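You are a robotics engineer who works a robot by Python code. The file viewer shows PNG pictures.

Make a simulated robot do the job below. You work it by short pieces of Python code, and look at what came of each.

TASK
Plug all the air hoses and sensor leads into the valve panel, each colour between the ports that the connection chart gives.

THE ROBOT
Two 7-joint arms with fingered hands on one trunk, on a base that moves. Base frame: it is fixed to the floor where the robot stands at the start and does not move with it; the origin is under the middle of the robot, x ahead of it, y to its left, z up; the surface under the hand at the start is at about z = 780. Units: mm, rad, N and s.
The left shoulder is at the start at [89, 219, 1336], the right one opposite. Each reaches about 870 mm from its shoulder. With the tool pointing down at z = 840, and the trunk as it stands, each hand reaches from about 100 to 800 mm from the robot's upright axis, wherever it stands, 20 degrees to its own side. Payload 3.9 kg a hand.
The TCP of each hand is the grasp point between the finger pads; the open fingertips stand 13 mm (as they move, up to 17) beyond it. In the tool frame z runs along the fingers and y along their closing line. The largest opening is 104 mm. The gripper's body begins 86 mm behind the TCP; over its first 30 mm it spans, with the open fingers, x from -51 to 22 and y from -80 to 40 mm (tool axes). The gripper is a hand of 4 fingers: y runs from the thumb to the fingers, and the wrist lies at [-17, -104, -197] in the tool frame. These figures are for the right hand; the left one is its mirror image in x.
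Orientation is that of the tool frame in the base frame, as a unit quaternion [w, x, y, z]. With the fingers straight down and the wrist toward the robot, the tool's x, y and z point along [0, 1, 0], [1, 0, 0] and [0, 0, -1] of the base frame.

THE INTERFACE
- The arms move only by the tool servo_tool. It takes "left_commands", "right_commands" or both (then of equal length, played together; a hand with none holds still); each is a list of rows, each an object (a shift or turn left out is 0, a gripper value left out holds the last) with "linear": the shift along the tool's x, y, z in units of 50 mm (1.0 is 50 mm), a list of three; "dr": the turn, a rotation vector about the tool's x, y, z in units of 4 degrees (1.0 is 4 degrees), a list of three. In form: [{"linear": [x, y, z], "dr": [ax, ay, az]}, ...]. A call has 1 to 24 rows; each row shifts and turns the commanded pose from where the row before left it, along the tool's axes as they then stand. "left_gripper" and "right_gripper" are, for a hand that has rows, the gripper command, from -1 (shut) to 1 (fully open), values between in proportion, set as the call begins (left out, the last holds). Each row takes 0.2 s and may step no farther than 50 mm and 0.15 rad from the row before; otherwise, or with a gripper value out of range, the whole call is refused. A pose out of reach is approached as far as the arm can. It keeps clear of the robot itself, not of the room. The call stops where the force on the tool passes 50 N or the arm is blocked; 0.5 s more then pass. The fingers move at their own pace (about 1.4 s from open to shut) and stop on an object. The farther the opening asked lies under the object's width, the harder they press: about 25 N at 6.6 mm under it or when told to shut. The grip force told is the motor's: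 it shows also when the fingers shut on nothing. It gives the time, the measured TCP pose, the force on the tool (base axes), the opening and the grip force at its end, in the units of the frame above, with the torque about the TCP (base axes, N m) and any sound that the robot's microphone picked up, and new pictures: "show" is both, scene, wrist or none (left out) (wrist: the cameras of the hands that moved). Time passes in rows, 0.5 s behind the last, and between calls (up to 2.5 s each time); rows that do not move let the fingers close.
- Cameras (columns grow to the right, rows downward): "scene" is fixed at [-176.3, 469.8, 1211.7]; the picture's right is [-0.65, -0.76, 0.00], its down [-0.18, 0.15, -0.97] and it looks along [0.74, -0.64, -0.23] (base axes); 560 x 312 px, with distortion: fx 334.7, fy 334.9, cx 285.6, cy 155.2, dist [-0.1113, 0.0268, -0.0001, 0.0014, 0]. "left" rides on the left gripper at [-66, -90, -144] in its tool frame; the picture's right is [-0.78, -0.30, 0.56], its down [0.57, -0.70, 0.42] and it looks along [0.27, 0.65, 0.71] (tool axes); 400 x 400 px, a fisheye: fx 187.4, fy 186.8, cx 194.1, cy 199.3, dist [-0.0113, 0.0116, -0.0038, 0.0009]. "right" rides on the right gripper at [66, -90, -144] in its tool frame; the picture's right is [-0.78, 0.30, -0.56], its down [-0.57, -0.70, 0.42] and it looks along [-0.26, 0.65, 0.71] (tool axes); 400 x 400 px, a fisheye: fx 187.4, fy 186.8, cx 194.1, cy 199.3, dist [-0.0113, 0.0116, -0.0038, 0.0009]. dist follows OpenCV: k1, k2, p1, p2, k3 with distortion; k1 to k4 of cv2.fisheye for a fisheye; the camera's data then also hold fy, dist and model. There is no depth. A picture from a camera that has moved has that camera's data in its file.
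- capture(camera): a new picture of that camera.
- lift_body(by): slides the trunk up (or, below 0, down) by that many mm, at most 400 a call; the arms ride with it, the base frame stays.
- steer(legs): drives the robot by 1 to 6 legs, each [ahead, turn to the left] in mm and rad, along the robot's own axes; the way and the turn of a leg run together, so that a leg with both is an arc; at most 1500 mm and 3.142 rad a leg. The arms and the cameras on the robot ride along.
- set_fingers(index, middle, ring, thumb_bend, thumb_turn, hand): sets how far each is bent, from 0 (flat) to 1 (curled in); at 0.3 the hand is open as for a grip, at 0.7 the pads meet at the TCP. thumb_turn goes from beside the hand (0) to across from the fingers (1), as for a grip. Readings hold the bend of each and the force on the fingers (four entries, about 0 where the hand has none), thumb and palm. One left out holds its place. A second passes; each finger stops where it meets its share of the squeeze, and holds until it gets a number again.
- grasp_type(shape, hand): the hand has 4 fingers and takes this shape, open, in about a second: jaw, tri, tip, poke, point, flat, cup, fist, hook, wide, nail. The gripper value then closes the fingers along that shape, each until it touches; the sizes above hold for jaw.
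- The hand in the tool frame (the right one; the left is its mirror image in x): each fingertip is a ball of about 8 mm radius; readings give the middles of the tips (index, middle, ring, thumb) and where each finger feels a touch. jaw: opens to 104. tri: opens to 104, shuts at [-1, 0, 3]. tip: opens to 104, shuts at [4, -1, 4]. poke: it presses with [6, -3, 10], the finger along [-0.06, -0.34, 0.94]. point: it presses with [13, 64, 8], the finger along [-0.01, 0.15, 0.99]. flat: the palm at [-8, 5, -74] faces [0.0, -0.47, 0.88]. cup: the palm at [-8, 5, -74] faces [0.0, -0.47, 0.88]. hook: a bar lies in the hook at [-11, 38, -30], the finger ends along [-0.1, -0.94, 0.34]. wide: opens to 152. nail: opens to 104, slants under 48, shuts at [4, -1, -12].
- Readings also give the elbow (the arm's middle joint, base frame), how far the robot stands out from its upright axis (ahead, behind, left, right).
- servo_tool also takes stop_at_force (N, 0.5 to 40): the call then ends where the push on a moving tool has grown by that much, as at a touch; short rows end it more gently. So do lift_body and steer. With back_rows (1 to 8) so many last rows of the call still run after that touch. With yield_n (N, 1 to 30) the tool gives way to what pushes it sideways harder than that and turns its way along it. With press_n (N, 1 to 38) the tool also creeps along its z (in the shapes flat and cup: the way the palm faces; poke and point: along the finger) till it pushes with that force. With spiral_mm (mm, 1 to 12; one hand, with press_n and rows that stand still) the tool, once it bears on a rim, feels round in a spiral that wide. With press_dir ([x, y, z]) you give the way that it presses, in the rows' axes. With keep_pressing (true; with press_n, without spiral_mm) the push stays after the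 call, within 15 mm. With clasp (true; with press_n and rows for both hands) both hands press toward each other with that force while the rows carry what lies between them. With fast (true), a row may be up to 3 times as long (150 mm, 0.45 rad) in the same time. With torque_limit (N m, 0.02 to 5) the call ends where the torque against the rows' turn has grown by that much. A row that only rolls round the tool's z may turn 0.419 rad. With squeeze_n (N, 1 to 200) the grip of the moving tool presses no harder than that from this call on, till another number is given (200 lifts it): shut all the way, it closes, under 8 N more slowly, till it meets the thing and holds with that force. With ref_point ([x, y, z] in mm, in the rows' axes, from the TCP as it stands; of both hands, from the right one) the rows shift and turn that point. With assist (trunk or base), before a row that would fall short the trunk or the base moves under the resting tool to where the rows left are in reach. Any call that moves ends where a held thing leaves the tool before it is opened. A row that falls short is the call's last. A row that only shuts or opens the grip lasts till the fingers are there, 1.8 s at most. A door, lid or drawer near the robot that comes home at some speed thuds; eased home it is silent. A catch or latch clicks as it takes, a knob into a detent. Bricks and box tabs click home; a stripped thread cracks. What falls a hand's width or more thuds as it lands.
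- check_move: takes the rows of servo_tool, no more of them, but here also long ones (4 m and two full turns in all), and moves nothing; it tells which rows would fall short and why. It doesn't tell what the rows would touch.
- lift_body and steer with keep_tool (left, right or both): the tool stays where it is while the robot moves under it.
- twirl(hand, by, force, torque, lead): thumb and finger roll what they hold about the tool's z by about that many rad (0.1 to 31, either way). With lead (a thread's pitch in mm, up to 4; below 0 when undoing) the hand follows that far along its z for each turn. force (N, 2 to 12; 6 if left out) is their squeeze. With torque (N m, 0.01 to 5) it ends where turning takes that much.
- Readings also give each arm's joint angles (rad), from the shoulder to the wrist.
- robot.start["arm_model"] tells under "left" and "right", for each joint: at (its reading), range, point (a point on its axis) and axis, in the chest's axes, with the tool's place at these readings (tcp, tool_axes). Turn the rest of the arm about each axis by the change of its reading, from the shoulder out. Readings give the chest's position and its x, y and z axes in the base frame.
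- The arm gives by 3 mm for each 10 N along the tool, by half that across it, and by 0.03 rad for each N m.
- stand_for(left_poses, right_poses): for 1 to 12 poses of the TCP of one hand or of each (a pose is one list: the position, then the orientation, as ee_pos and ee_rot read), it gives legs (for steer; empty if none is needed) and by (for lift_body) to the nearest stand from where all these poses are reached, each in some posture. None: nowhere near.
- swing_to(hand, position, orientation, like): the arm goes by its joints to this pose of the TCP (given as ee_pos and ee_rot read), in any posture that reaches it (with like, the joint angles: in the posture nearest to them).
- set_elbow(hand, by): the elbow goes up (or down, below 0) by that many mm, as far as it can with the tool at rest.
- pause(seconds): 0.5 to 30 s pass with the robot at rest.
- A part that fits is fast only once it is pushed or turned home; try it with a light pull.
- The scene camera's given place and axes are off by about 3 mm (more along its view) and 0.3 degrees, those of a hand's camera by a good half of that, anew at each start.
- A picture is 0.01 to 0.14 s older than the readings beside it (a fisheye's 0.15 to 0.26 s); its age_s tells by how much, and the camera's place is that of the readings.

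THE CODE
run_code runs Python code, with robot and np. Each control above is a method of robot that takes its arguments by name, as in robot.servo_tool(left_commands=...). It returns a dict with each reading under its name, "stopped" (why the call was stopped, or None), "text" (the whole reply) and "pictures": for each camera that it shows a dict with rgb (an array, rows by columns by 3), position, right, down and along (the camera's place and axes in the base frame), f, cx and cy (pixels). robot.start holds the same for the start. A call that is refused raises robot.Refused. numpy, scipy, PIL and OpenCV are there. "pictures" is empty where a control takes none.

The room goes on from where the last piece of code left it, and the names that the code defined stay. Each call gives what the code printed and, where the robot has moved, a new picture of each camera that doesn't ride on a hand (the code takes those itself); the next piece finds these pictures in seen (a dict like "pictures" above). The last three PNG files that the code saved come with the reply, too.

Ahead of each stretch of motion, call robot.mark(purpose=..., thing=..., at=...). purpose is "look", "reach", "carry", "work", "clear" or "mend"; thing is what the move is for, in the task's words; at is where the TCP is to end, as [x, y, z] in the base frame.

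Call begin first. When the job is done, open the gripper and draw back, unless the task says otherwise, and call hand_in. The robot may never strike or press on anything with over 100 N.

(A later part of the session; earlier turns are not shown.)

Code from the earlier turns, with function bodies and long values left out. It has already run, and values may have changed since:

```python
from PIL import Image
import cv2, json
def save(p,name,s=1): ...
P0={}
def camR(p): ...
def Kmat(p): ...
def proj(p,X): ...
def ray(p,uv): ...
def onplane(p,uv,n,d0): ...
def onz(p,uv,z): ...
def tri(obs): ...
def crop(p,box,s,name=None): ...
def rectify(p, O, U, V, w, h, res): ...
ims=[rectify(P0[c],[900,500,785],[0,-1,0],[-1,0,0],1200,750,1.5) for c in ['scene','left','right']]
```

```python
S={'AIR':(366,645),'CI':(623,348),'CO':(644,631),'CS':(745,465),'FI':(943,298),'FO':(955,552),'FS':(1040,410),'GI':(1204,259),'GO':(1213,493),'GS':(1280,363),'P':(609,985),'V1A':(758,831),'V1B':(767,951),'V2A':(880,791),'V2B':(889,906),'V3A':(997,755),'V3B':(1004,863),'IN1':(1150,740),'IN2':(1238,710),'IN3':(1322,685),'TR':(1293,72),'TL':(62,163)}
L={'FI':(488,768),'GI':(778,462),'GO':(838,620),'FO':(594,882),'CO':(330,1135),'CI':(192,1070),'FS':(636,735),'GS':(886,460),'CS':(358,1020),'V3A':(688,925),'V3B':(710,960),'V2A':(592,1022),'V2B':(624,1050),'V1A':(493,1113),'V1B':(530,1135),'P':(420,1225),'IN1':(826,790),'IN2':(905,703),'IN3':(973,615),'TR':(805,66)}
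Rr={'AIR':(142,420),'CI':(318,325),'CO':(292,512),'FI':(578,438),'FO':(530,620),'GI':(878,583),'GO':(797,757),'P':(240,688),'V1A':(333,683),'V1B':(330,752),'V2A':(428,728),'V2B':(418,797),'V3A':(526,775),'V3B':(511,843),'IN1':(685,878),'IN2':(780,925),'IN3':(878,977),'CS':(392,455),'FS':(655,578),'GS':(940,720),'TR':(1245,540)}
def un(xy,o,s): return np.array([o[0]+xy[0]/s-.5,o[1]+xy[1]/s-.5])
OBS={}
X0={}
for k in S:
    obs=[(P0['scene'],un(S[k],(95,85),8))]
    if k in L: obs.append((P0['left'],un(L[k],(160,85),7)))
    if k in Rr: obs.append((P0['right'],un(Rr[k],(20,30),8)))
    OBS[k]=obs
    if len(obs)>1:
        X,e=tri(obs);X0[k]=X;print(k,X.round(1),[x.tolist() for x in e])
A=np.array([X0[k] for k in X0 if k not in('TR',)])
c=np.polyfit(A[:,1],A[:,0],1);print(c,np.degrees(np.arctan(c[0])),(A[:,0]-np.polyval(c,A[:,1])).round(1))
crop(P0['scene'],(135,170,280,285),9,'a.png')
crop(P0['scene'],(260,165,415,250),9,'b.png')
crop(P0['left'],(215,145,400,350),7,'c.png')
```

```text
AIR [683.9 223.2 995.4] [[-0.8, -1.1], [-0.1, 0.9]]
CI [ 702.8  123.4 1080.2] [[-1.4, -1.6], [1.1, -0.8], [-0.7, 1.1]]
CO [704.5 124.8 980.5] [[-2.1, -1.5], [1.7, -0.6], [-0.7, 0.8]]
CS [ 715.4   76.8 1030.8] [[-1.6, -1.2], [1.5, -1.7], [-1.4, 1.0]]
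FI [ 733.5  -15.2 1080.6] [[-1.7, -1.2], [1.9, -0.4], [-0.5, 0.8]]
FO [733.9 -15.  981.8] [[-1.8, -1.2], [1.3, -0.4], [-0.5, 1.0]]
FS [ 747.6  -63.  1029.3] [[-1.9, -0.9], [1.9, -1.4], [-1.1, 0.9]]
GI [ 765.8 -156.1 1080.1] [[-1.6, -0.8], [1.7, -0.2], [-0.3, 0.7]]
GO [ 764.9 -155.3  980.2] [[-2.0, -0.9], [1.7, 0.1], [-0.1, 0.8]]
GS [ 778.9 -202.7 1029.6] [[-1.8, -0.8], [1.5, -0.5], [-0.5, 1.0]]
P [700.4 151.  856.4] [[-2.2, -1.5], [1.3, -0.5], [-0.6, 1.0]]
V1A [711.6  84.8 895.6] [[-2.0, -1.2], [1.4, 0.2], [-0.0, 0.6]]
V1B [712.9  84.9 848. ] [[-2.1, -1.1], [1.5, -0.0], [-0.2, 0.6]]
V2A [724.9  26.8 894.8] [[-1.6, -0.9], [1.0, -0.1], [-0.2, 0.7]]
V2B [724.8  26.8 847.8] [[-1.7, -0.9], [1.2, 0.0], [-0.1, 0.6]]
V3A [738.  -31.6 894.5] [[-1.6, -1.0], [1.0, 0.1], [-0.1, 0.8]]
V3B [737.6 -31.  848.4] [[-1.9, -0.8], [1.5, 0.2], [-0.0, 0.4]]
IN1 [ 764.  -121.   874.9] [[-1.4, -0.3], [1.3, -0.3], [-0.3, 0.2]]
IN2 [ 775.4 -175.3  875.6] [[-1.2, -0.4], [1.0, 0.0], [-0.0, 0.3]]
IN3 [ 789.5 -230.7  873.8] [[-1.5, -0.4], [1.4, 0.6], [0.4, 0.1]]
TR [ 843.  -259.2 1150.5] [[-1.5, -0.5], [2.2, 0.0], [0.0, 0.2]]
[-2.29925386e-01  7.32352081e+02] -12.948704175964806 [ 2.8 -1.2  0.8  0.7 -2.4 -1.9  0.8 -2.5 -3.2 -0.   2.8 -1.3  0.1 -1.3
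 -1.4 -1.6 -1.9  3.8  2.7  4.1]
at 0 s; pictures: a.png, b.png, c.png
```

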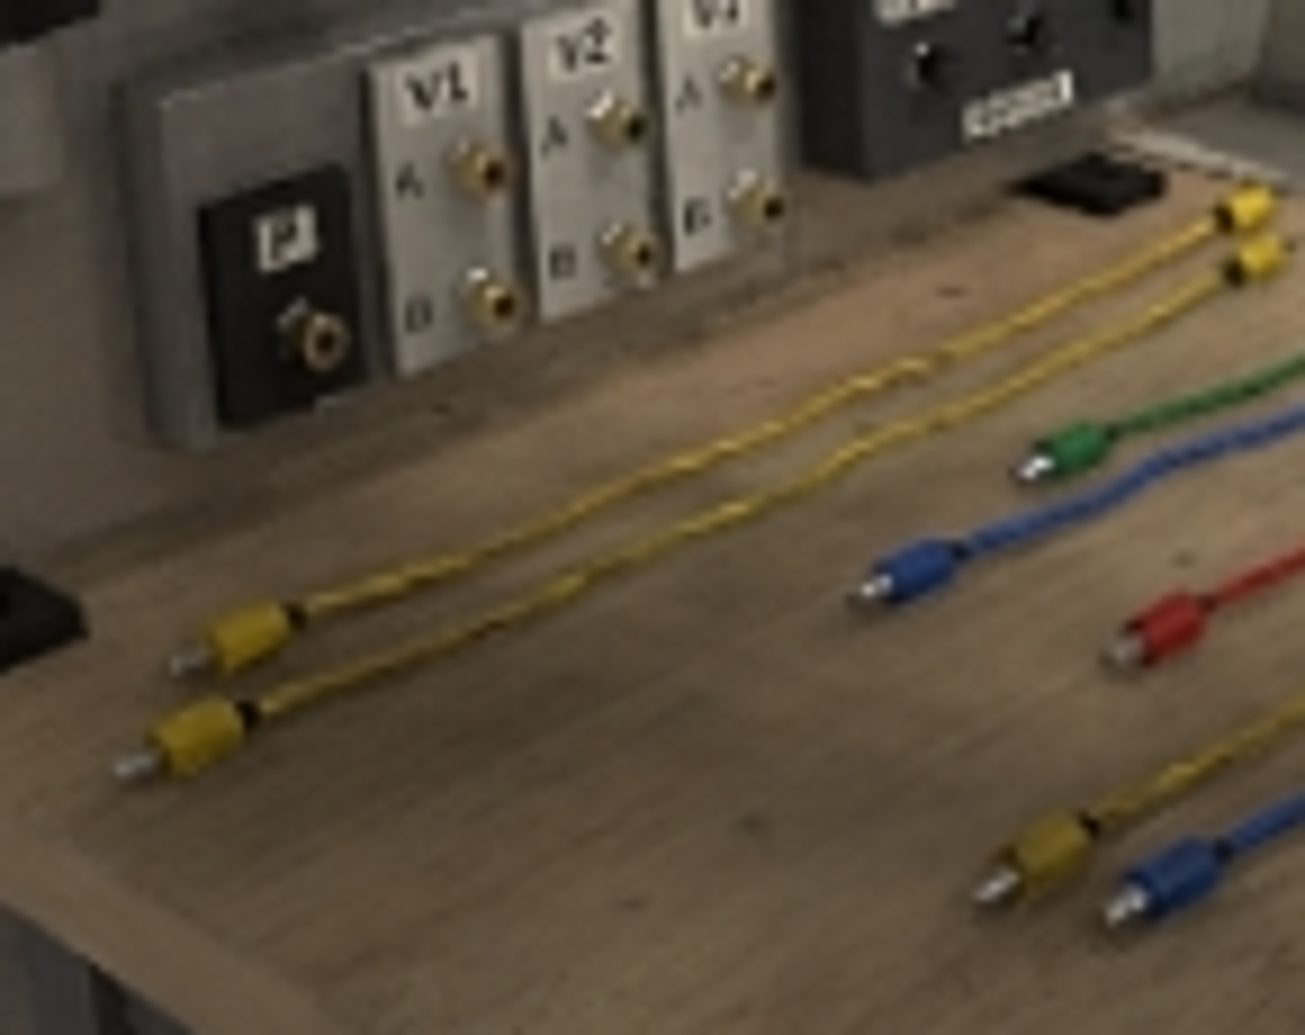

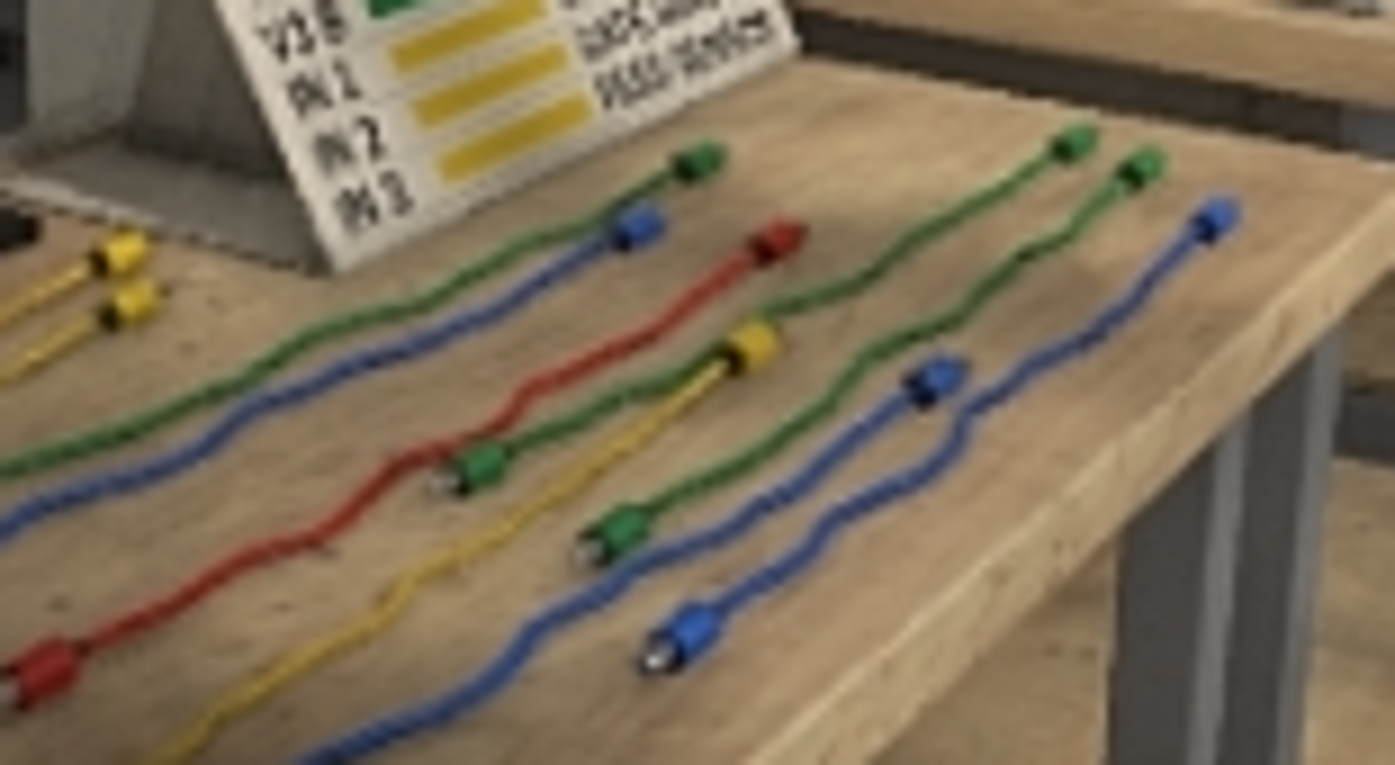

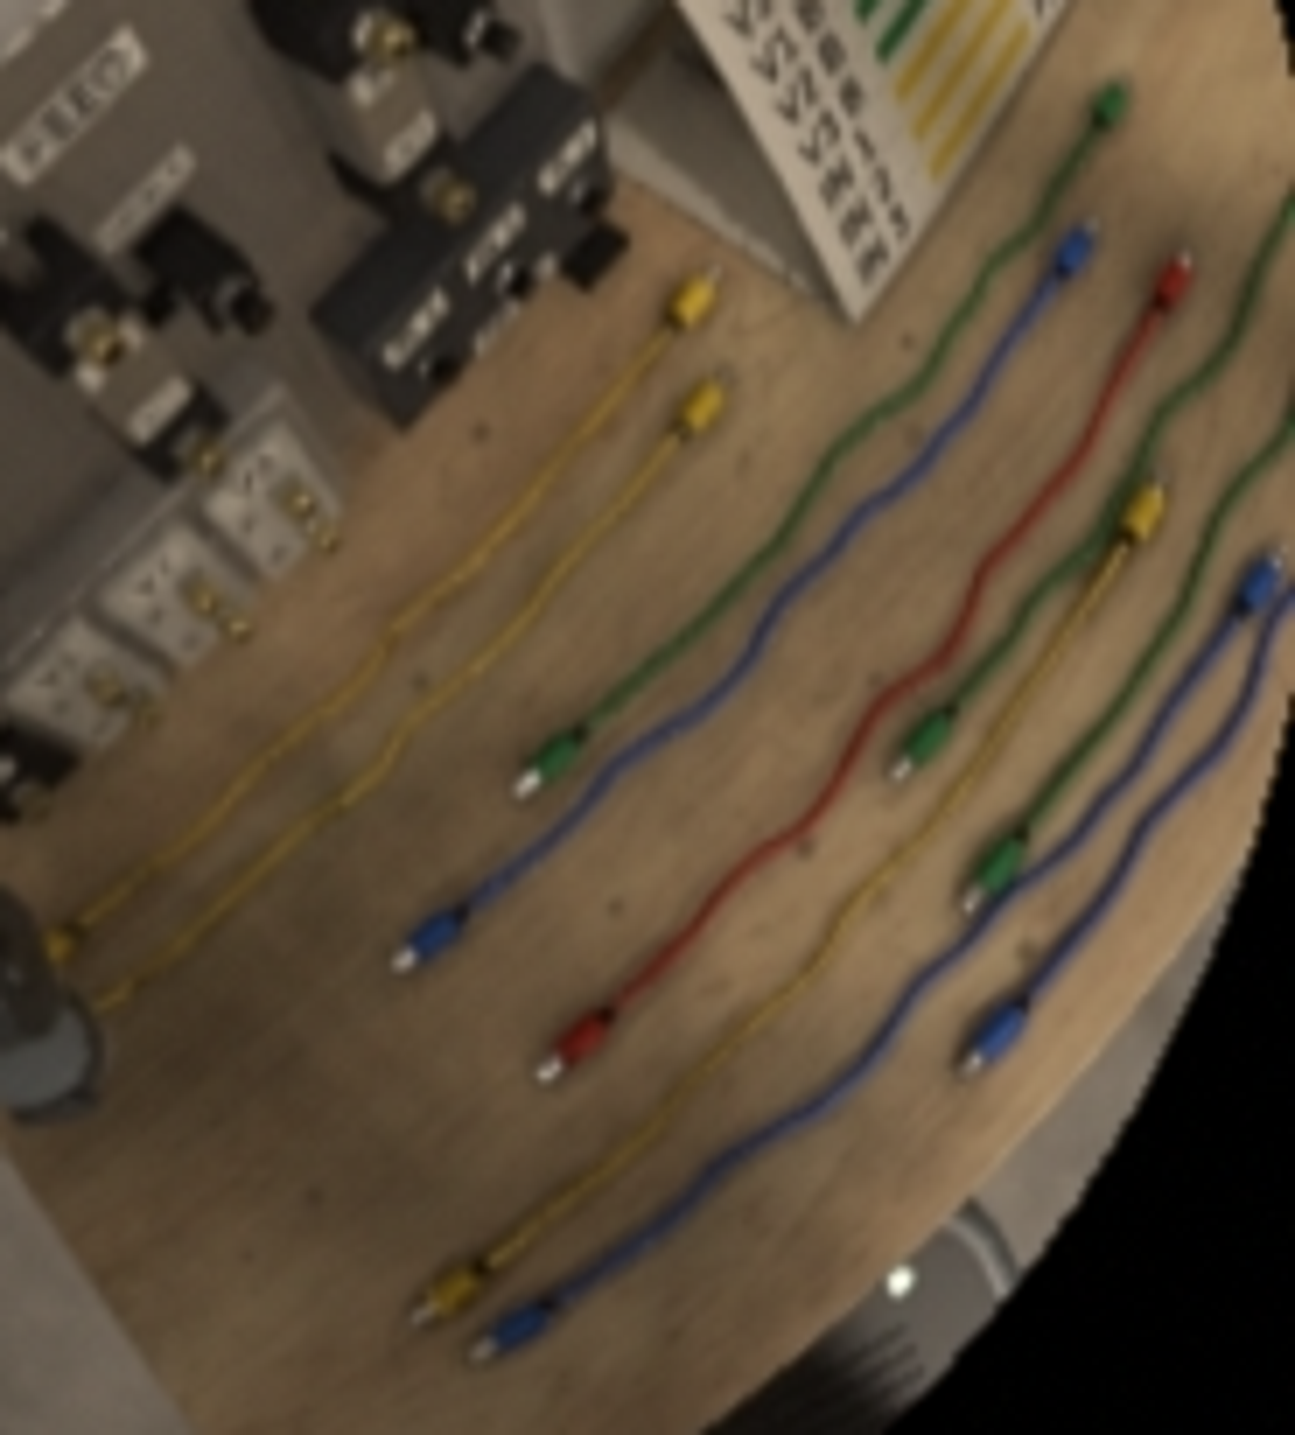

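```python
AM=robot.start['arm_model']
def rodr(a,t):
    K=np.array([[0,-a[2],a[1]],[a[2],0,-a[0]],[-a[1],a[0],0]]);return np.eye(3)+np.sin(t)*K+(1-np.cos(t))*K@K
ARM={}
for h in AM:
    m=AM[h];ax=np.array(m['axis'],float);ax/=np.linalg.norm(ax,axis=1)[:,None]
    ARM[h]=dict(q0=np.array(m['at']),rng=np.array(m['range']),pt=np.array(m['point'],float),ax=ax,tcp=np.array(m['tcp'],float),R=np.array(m['tool_axes'],float).T)
def fk(h,q):
    m=ARM[h];R=np.eye(3);t=np.zeros(3);P=[];Ax=[]
    for i in range(7):
        P.append(R@m['pt'][i]+t);Ax.append(R@m['ax'][i])
        Ri=rodr(m['ax'][i],q[i]-m['q0'][i]);ti=m['pt'][i]-Ri@m['pt'][i]
        t=R@ti+t;R=R@Ri
    return R@m['tcp']+t,R@m['R'],np.array(P),np.array(Ax)
for h in ARM:
    p,R,P,Ax=fk(h,np.zeros(7));print(h,p.round(),R.round(2),P.round(),Ax.round(2),sep='\n')
    p,R,P,Ax=fk(h,ARM[h]['q0']);print('in tool',((P-p)@R).round(),(Ax@R).round(2))
# plug body centres
sa={'Y1L':(250,636),'Y2L':(198,738),'G1L':(1075,450),'B1L':(922,571),'RL':(1170,628),'Y3L':(1050,853),'B2L':(1177,878),'Y1R':(1250,208),'Y2R':(1260,260)}
sb={'G1R':(703,160),'B1R':(641,226),'RR':(781,242),'G2L':(481,467),'Y3R':(755,345),'G3L':(622,530),'B2R':(940,378),'B3L':(692,632),'G2R':(1076,143),'G3R':(1143,167),'B3R':(1217,219)}
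lc={'Y1R':(692,300),'Y2R':(703,405),'G1L':(553,758),'B1L':(433,936),'RL':(578,1040),'Y3L':(450,1293),'B2L':(516,1330),'G1R':(1110,103),'B1R':(1075,250),'RR':(1175,282),'G2L':(925,742),'Y3R':(1144,512),'G3L':(997,868),'B2R':(1260,585),'B3L':(998,1032)}
PL0={};POBS={}
for k in list(sa)+list(sb):
    obs=[(P0['scene'],un(sa[k],(135,170),9) if k in sa else un(sb[k],(260,165),9))]
    if k in lc: obs.append((P0['left'],un(lc[k],(215,145),7)))
    POBS[k]=obs
    if len(obs)>1:
        X,e=tri(obs);print(k,X.round(1),[x.tolist() for x in e])
    else: print(k,onz(*obs[0],788).round(1))
crop(P0['right'],(0,115,200,290),7,'a.png')
ims=[rectify(P0[c],[700,600,250],[0,-1,0],[-1,0,0],1400,1000,2) for c in ['left','right']]
Image.fromarray(np.vstack(ims)).save('b.png')
crop(P0['scene'],(85,0,300,80),7,'c.png')
```

```text
left
[  35.  268. -850.]
[[ 0.   0.8 -0.6]
 [ 1.  -0.  -0. ]
 [-0.  -0.6 -0.8]]
[[  70.  154.    0.]
 [  70.  223.    0.]
 [  70.  223.  -87.]
 [ 100.  223. -289.]
 [  70.  223. -398.]
 [  70.  285. -630.]
 [  70.  285. -685.]]
[[ 0.   -0.96 -0.3 ]
 [ 1.   -0.    0.  ]
 [-0.   -0.    1.  ]
 [-0.   -1.    0.  ]
 [-0.    0.    1.  ]
 [-0.   -1.    0.  ]
 [-0.    0.    1.  ]]
in tool [[ 142. -496.  -43.]
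 [ 207. -477.  -57.]
 [ 242. -399.  -40.]
 [ 299. -204.  -12.]
 [ 203. -167.  -59.]
 [  17. -104. -197.]
 [  17.  -71. -153.]] [[-0.96 -0.    0.3 ]
 [-0.28  0.32 -0.9 ]
 [-0.4  -0.9  -0.2 ]
 [-0.44  0.    0.9 ]
 [ 0.89 -0.07  0.44]
 [-0.34 -0.75  0.57]
 [-0.   -0.6  -0.8 ]]
right
[  35. -268. -850.]
[[-0.   0.8 -0.6]
 [ 1.  -0.  -0. ]
 [-0.  -0.6 -0.8]]
[[  70. -153.    0.]
 [  70. -223.    0.]
 [  70. -223.  -87.]
 [ 100. -223. -289.]
 [  70. -223. -398.]
 [  70. -285. -630.]
 [  70. -285. -685.]]
[[ 0.   -0.96  0.3 ]
 [-1.    0.   -0.  ]
 [ 0.   -0.   -1.  ]
 [ 0.   -1.    0.  ]
 [ 0.   -0.   -1.  ]
 [ 0.   -1.    0.  ]
 [ 0.   -0.   -1.  ]]
in tool [[ 262. -310.  -41.]
 [ 193. -310.  -41.]
 [ 120. -310.    7.]
 [ -61. -291.  100.]
 [ -46. -227.    7.]
 [ -17. -104. -197.]
 [ -17.  -71. -153.]] [[-0.96  0.   -0.3 ]
 [ 0.   -1.   -0.  ]
 [-0.84 -0.    0.55]
 [-0.37 -0.73 -0.57]
 [ 0.37  0.44 -0.82]
 [-0.92  0.32 -0.24]
 [ 0.    0.6   0.8 ]]
Y1L [644.4 197.7 788. ]
Y2L [594.5 232.1 788. ]
G1L [601.2 -67.9 787.7] [[-1.6, -0.1], [1.4, 0.1]]
B1L [557.9  21.6 788.3] [[-1.8, -0.3], [1.5, 0.2]]
RL [478.5 -14.8 787.7] [[-1.7, -0.1], [1.4, 0.2]]
Y3L [397.9  85.9 789.7] [[-2.1, -0.2], [1.5, 0.2]]
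B2L [367.5  66.8 788.9] [[-1.7, -0.0], [1.1, 0.2]]
Y1R [ 751.9 -263.6  787.3] [[-1.6, -0.0], [1.5, 0.0]]
Y2R [ 702.9 -230.3  786.6] [[-1.5, -0.0], [1.4, 0.0]]
G1R [ 679.4 -544.4  783.9] [[-1.4, 0.4], [1.3, -0.2]]
B1R [ 634.3 -452.4  785.5] [[-1.3, 0.3], [1.3, -0.1]]
RR [ 584.1 -486.   783.7] [[-1.1, 0.3], [1.1, -0.1]]
G2L [ 500.1 -219.9  786.9] [[-1.6, 0.2], [1.4, 0.1]]
Y3R [ 511.6 -380.4  786. ] [[-1.4, 0.4], [1.3, -0.0]]
G3L [ 431.3 -216.5  788. ] [[-1.6, 0.3], [1.4, 0.1]]
B2R [ 443.9 -407.6  785.7] [[-1.1, 0.4], [1.1, -0.0]]
B3L [ 368.8 -179.8  787.1] [[-1.5, 0.3], [1.2, 0.1]]
G2R [ 572.2 -693.2  788. ]
G3R [ 531.1 -685.4  788. ]
B3R [ 469.  -646.7  788. ]
at 0 s; pictures: a.png, b.png, c.png
```

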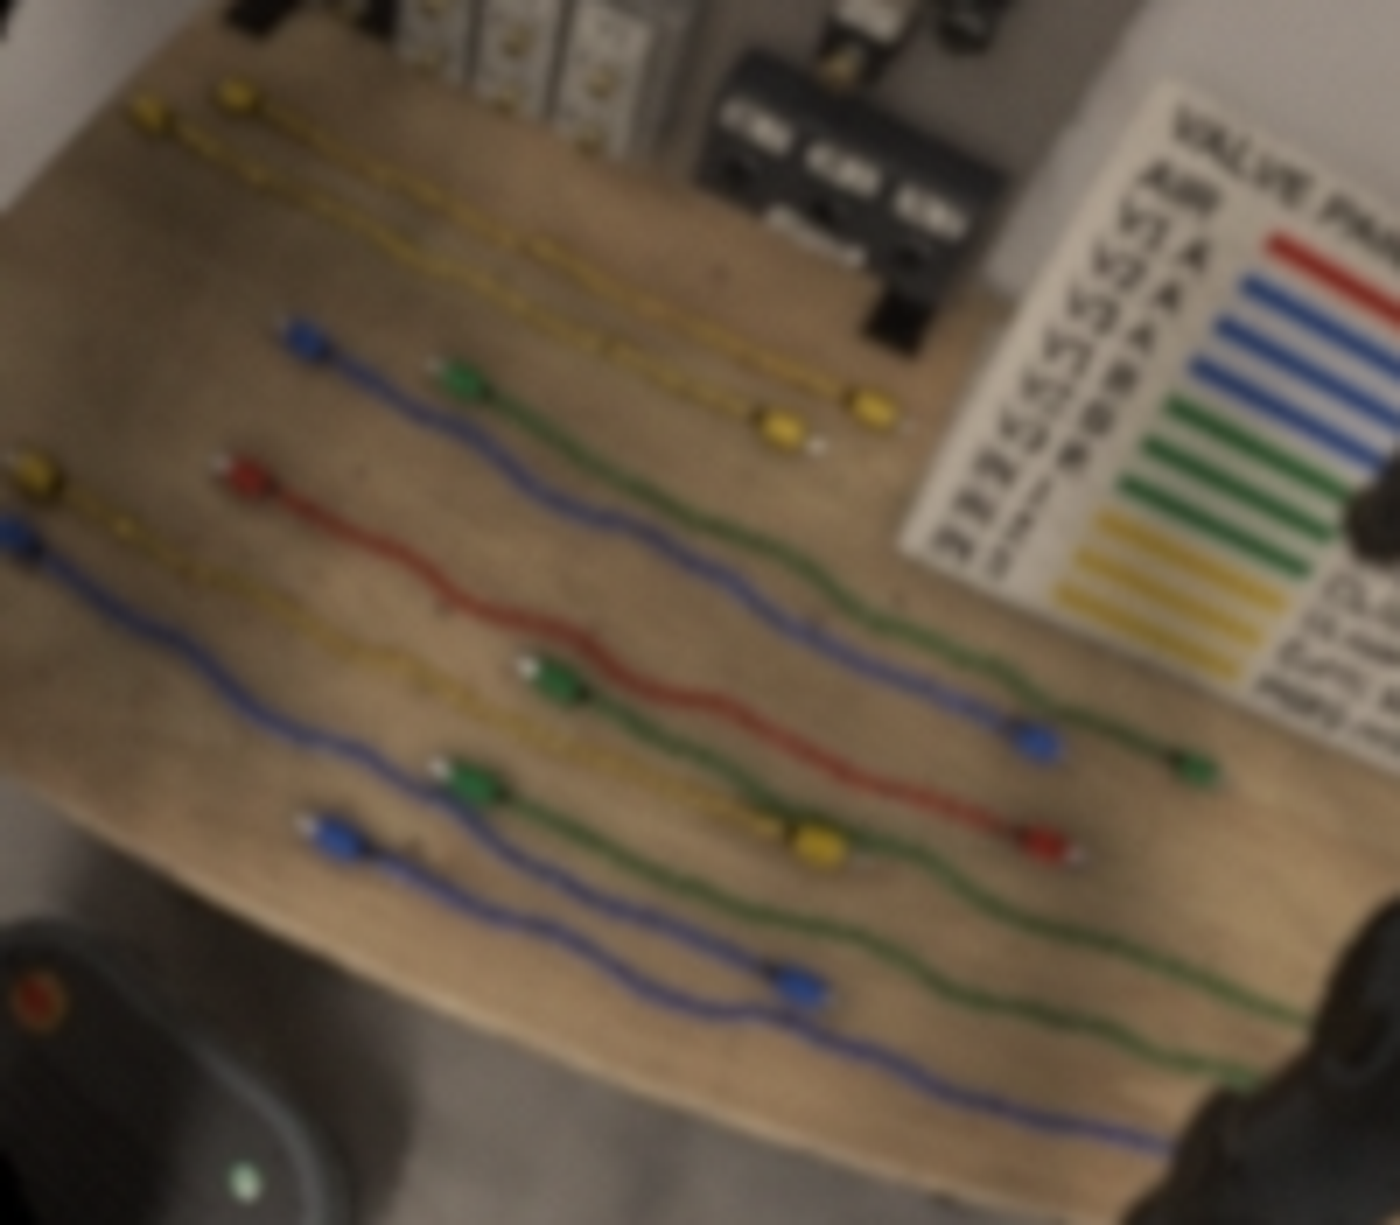

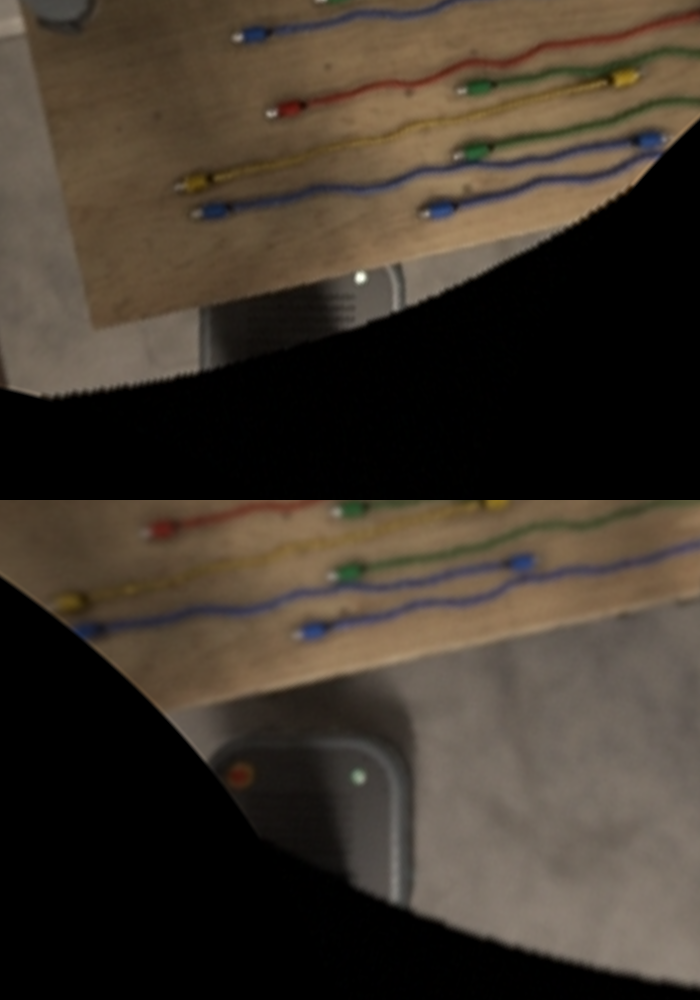

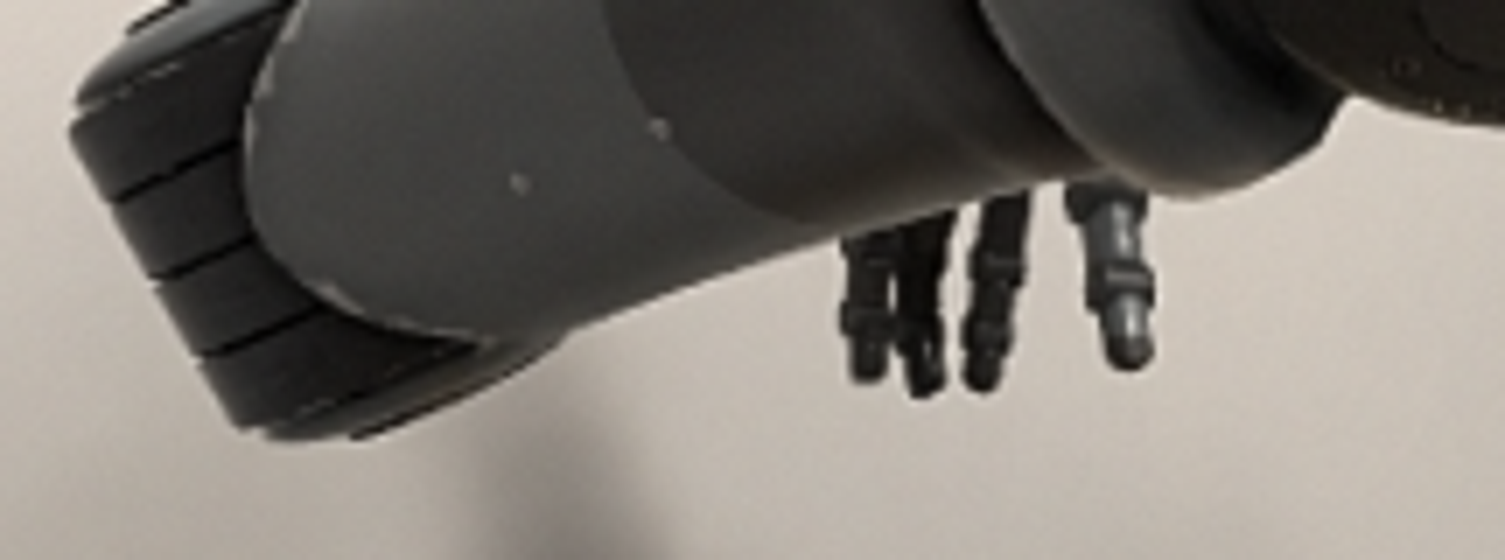

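```python
robot.mark(purpose='reach',thing='sensor lead plugs',at=[566,13,1280])
r=robot.grasp_type(shape='tip',hand='left')
r=robot.grasp_type(shape='tip',hand='right')
print(r['text'])
P1={c:robot.capture(camera=c)['pictures'][c] for c in ['scene','left','right']}
crop(P1['scene'],(180,10,280,70),12,'a.png')
save(P1['left'],'b.png',2.5)
save(P1['right'],'c.png',2.5)
```

```text
time: 1.8
left_ee_pos: [566.2, 12.6, 1279.9]
left_ee_rot: [0.0, 0.707, 0.707, 0.0]
left_force: [0.3, -0.4, 0.9]
left_ft_torque: [-0.04, -0.01, 0.06]
left_grip_width: 98.1
left_grip_force: 0.1
left_shape: tip
left_bend: [0.32, 0.93, 0.95, 0.3, 0.98]
left_finger forces: [0.0, 0.1, 0.1, 0.0, 0.0, 0.1]
left_fingertips: [[-11.1, 58.2, 4.1], [10.6, -3.8, -45.8], [30.2, -7.5, -54.1], [-0.2, -59.2, 1.6]]
left_joint angles: [1.243, 0.63, -0.756, 1.962, 0.855, -1.887, 1.225]
left_elbow: [362.9, 313.5, 1291.0]
right_ee_pos: [379.8, -416.8, 1280.3]
right_ee_rot: [0.0, 0.707, 0.707, 0.0]
right_force: [0.0, -0.2, -0.1]
right_ft_torque: [0.03, 0.02, -0.02]
right_grip_width: 97.8
right_grip_force: 0.1
right_shape: tip
right_bend: [0.32, 0.9, 0.93, 0.3, 0.98]
right_finger forces: [0.0, 0.0, 0.0, 0.0, 0.0, 0.0]
right_fingertips: [[11.8, 58.6, 2.6], [-11.1, -3.7, -41.3], [-29.9, -6.8, -51.5], [0.0, -60.5, 0.9]]
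right_joint angles: [-0.003, 0.988, 0.827, 2.433, 1.326, -1.965, 0.412]
right_elbow: [90.7, -478.2, 1183.2]
trunk travel left (down, up): [-775.0, 165.0]
robot x, y, heading: [-0.3, -2.3, 0.001]
stands out: [634.0, 235.0, 381.0, 552.0]
chest position: [-0.8, -0.5, 1322.0]
chest axes: [[1.0, 0.0, -0.0001], [0.0, 1.0, 0.0001], [0.0001, -0.0001, 1.0]]
at 2 s; pictures: scene, a.png, b.png, c.png
```

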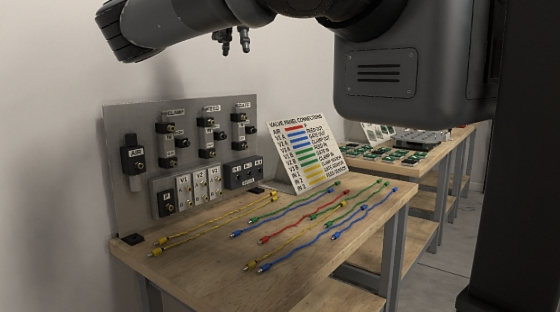

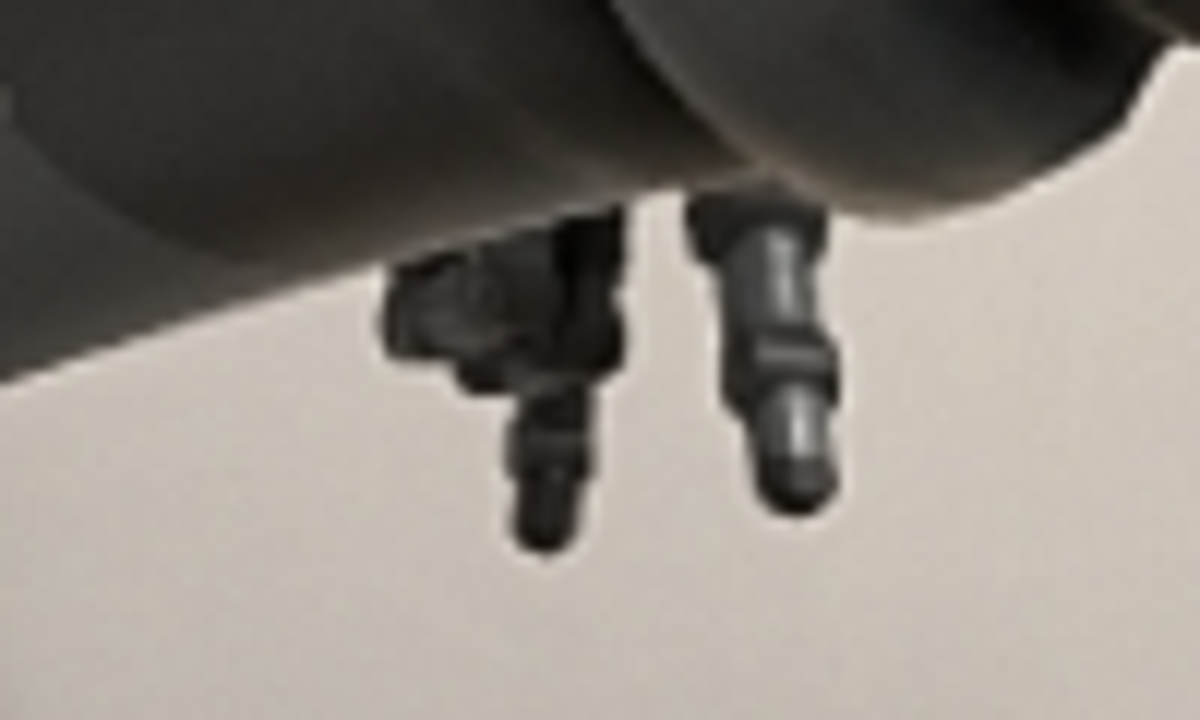

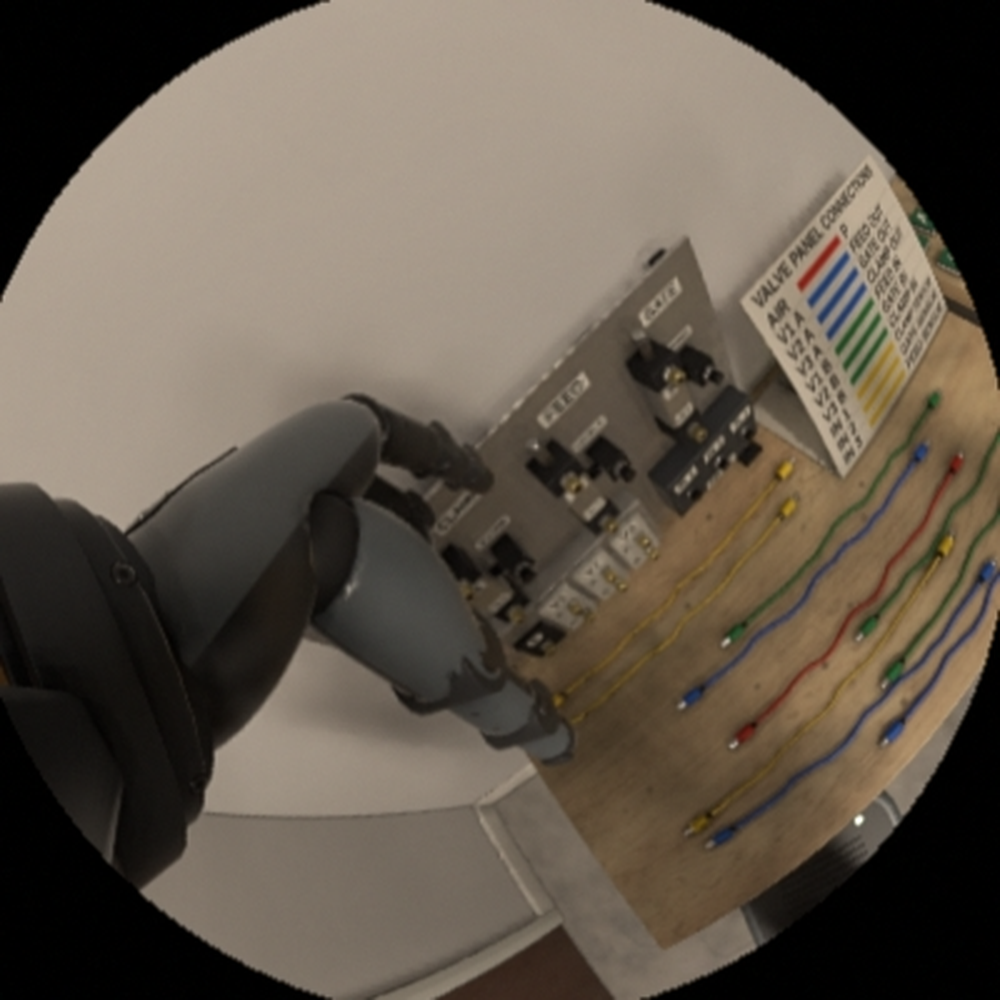

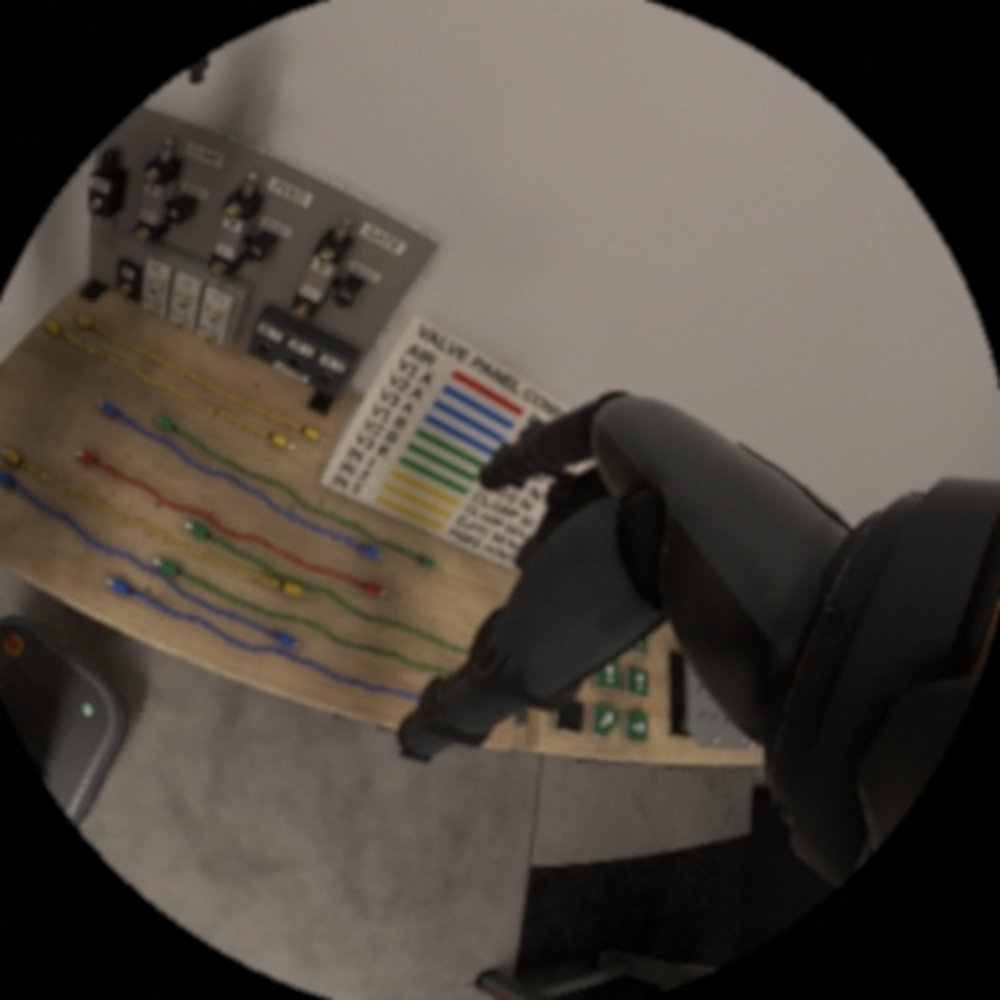

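```python
TH=np.radians(12.5)
Uv=np.array([np.cos(TH),np.sin(TH),0]);Sv=np.array([-np.sin(TH),np.cos(TH),0]);Zv=np.array([0,0,1.])
M=np.array([Uv,Sv,Zv])
def toP(X): return np.asarray(X,float)@M.T
def toB(x): return np.asarray(x,float)@M
sc=P0['scene']
def s3(x,y): return np.array([x/3-.5,y/3-.5])
for n,uv,z in [('front right corner',(1253,552),780),('front edge',(835,880),780),('back left',(328,725),780),('left edge',(640,930),780),('chart BL',(892,584),780),('chart BR',(1047,512),780),('next table corner',(1257,506),780)]:
    print(n,toP(onz(sc,s3(*uv),z)).round())
print('chart TL',toP(tri([(sc,s3(796,366)),(P0['left'],np.array([742,300])/2.5-.5),(P0['right'],np.array([418,317])/2.5-.5)])[0]).round())
print('chart BL',toP(tri([(sc,s3(892,584)),(P0['left'],np.array([843,476])/2.5-.5),(P0['right'],np.array([320,482])/2.5-.5)])[0]).round())
for u in [280,300,320,340]:
    print(u,'leg',toP(onplane(sc,s3(1225,620),Uv,u)).round(),'shelf edge',toP(onplane(sc,s3(1157,905),Uv,u)).round(),'next shelf',toP(onplane(sc,s3(1315,668),Uv,u)).round(),'next leg foot',toP(onplane(sc,s3(1322,738),Uv,u)).round())
# green lamp on base
print('lamp',tri([(P0['left'],np.array([858,820])/2.5-.5),(P0['right'],np.array([88,710])/2.5-.5)]))
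for k in X0: print(k,toP(X0[k]).round(1))
for k in POBS: print(k,toP(onz(*POBS[k][-1],788)).round(1))
crop(sc,(260,170,560,312),5,'a.png')
```

```text
front right corner [ 271. -878.  780.]
front edge [296.  32. 780.]
back left [796. 144. 780.]
left edge [363. 149. 780.]
chart BL [ 604. -478.  780.]
chart BR [ 595. -892.  780.]
next table corner [  333. -1127.   780.]
chart TL [ 751. -467. 1043.]
chart BL [ 600. -463.  787.]
280 leg [ 280. -803.  702.] shelf edge [ 280. -630.  356.] next shelf [  280. -1505.   367.] next leg foot [  280. -1703.   122.]
300 leg [ 300. -877.  672.] shelf edge [ 300. -694.  307.] next shelf [  300. -1619.   318.] next leg foot [  300. -1829.    60.]
320 leg [ 320. -952.  643.] shelf edge [ 320. -759.  258.] next shelf [  320. -1733.   270.] next leg foot [  320. -1954.    -3.]
340 leg [  340. -1026.   614.] shelf edge [ 340. -823.  209.] next shelf [  340. -1847.   222.] next leg foot [  340. -2080.   -65.]
lamp (array([ 147.99971936, -117.95870353,  252.1281203 ]), [array([-0. ,  0.1]), array([ 0.1, -0. ])])
AIR [715.9  69.9 995.4]
CI [ 712.8  -31.6 1080.2]
CO [714.8 -30.7 980.5]
CS [ 715.   -79.8 1030.8]
FI [ 712.8 -173.6 1080.6]
FO [ 713.3 -173.5  981.8]
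FS [ 716.2 -223.3 1029.3]
GI [ 713.8 -318.1 1080.1]
GO [ 713.1 -317.2  980.2]
GS [ 716.6 -366.5 1029.6]
P [716.5  -4.2 856.4]
V1A [713.  -71.2 895.6]
V1B [714.4 -71.4 848. ]
V2A [ 713.5 -130.7  894.8]
V2B [ 713.4 -130.7  847.8]
V3A [ 713.7 -190.6  894.5]
V3B [ 713.4 -189.9  848.4]
IN1 [ 719.7 -283.5  874.9]
IN2 [ 719.1 -339.   875.6]
IN3 [ 720.9 -396.1  873.8]
TR [ 766.9 -435.5 1150.5]
Y1L [671.9  53.5 788. ]
Y2L [630.7  97.9 788. ]
G1L [ 576.  -193.3  788. ]
B1L [553.3 -96.3 788. ]
RL [ 467.6 -115.1  788. ]
Y3L [410.6   1.4 788. ]
B2L [376.  -11.7 788. ]
Y1R [ 681.5 -416.2  788. ]
Y2R [ 640.1 -373.2  788. ]
G1R [ 549.3 -670.6  788. ]
B1R [ 525.1 -573.6  788. ]
RR [ 468.4 -594.6  788. ]
G2L [ 444.7 -319.5  788. ]
Y3R [ 421.4 -477.7  788. ]
G3L [ 378.1 -301.9  788. ]
B2R [ 349. -490.  788.]
B3L [ 324.9 -252.8  788. ]
G2R [ 408.6 -800.6  788. ]
G3R [ 370.1 -784.1  788. ]
B3R [ 317.9 -732.9  788. ]
at 2 s; pictures: a.png
```

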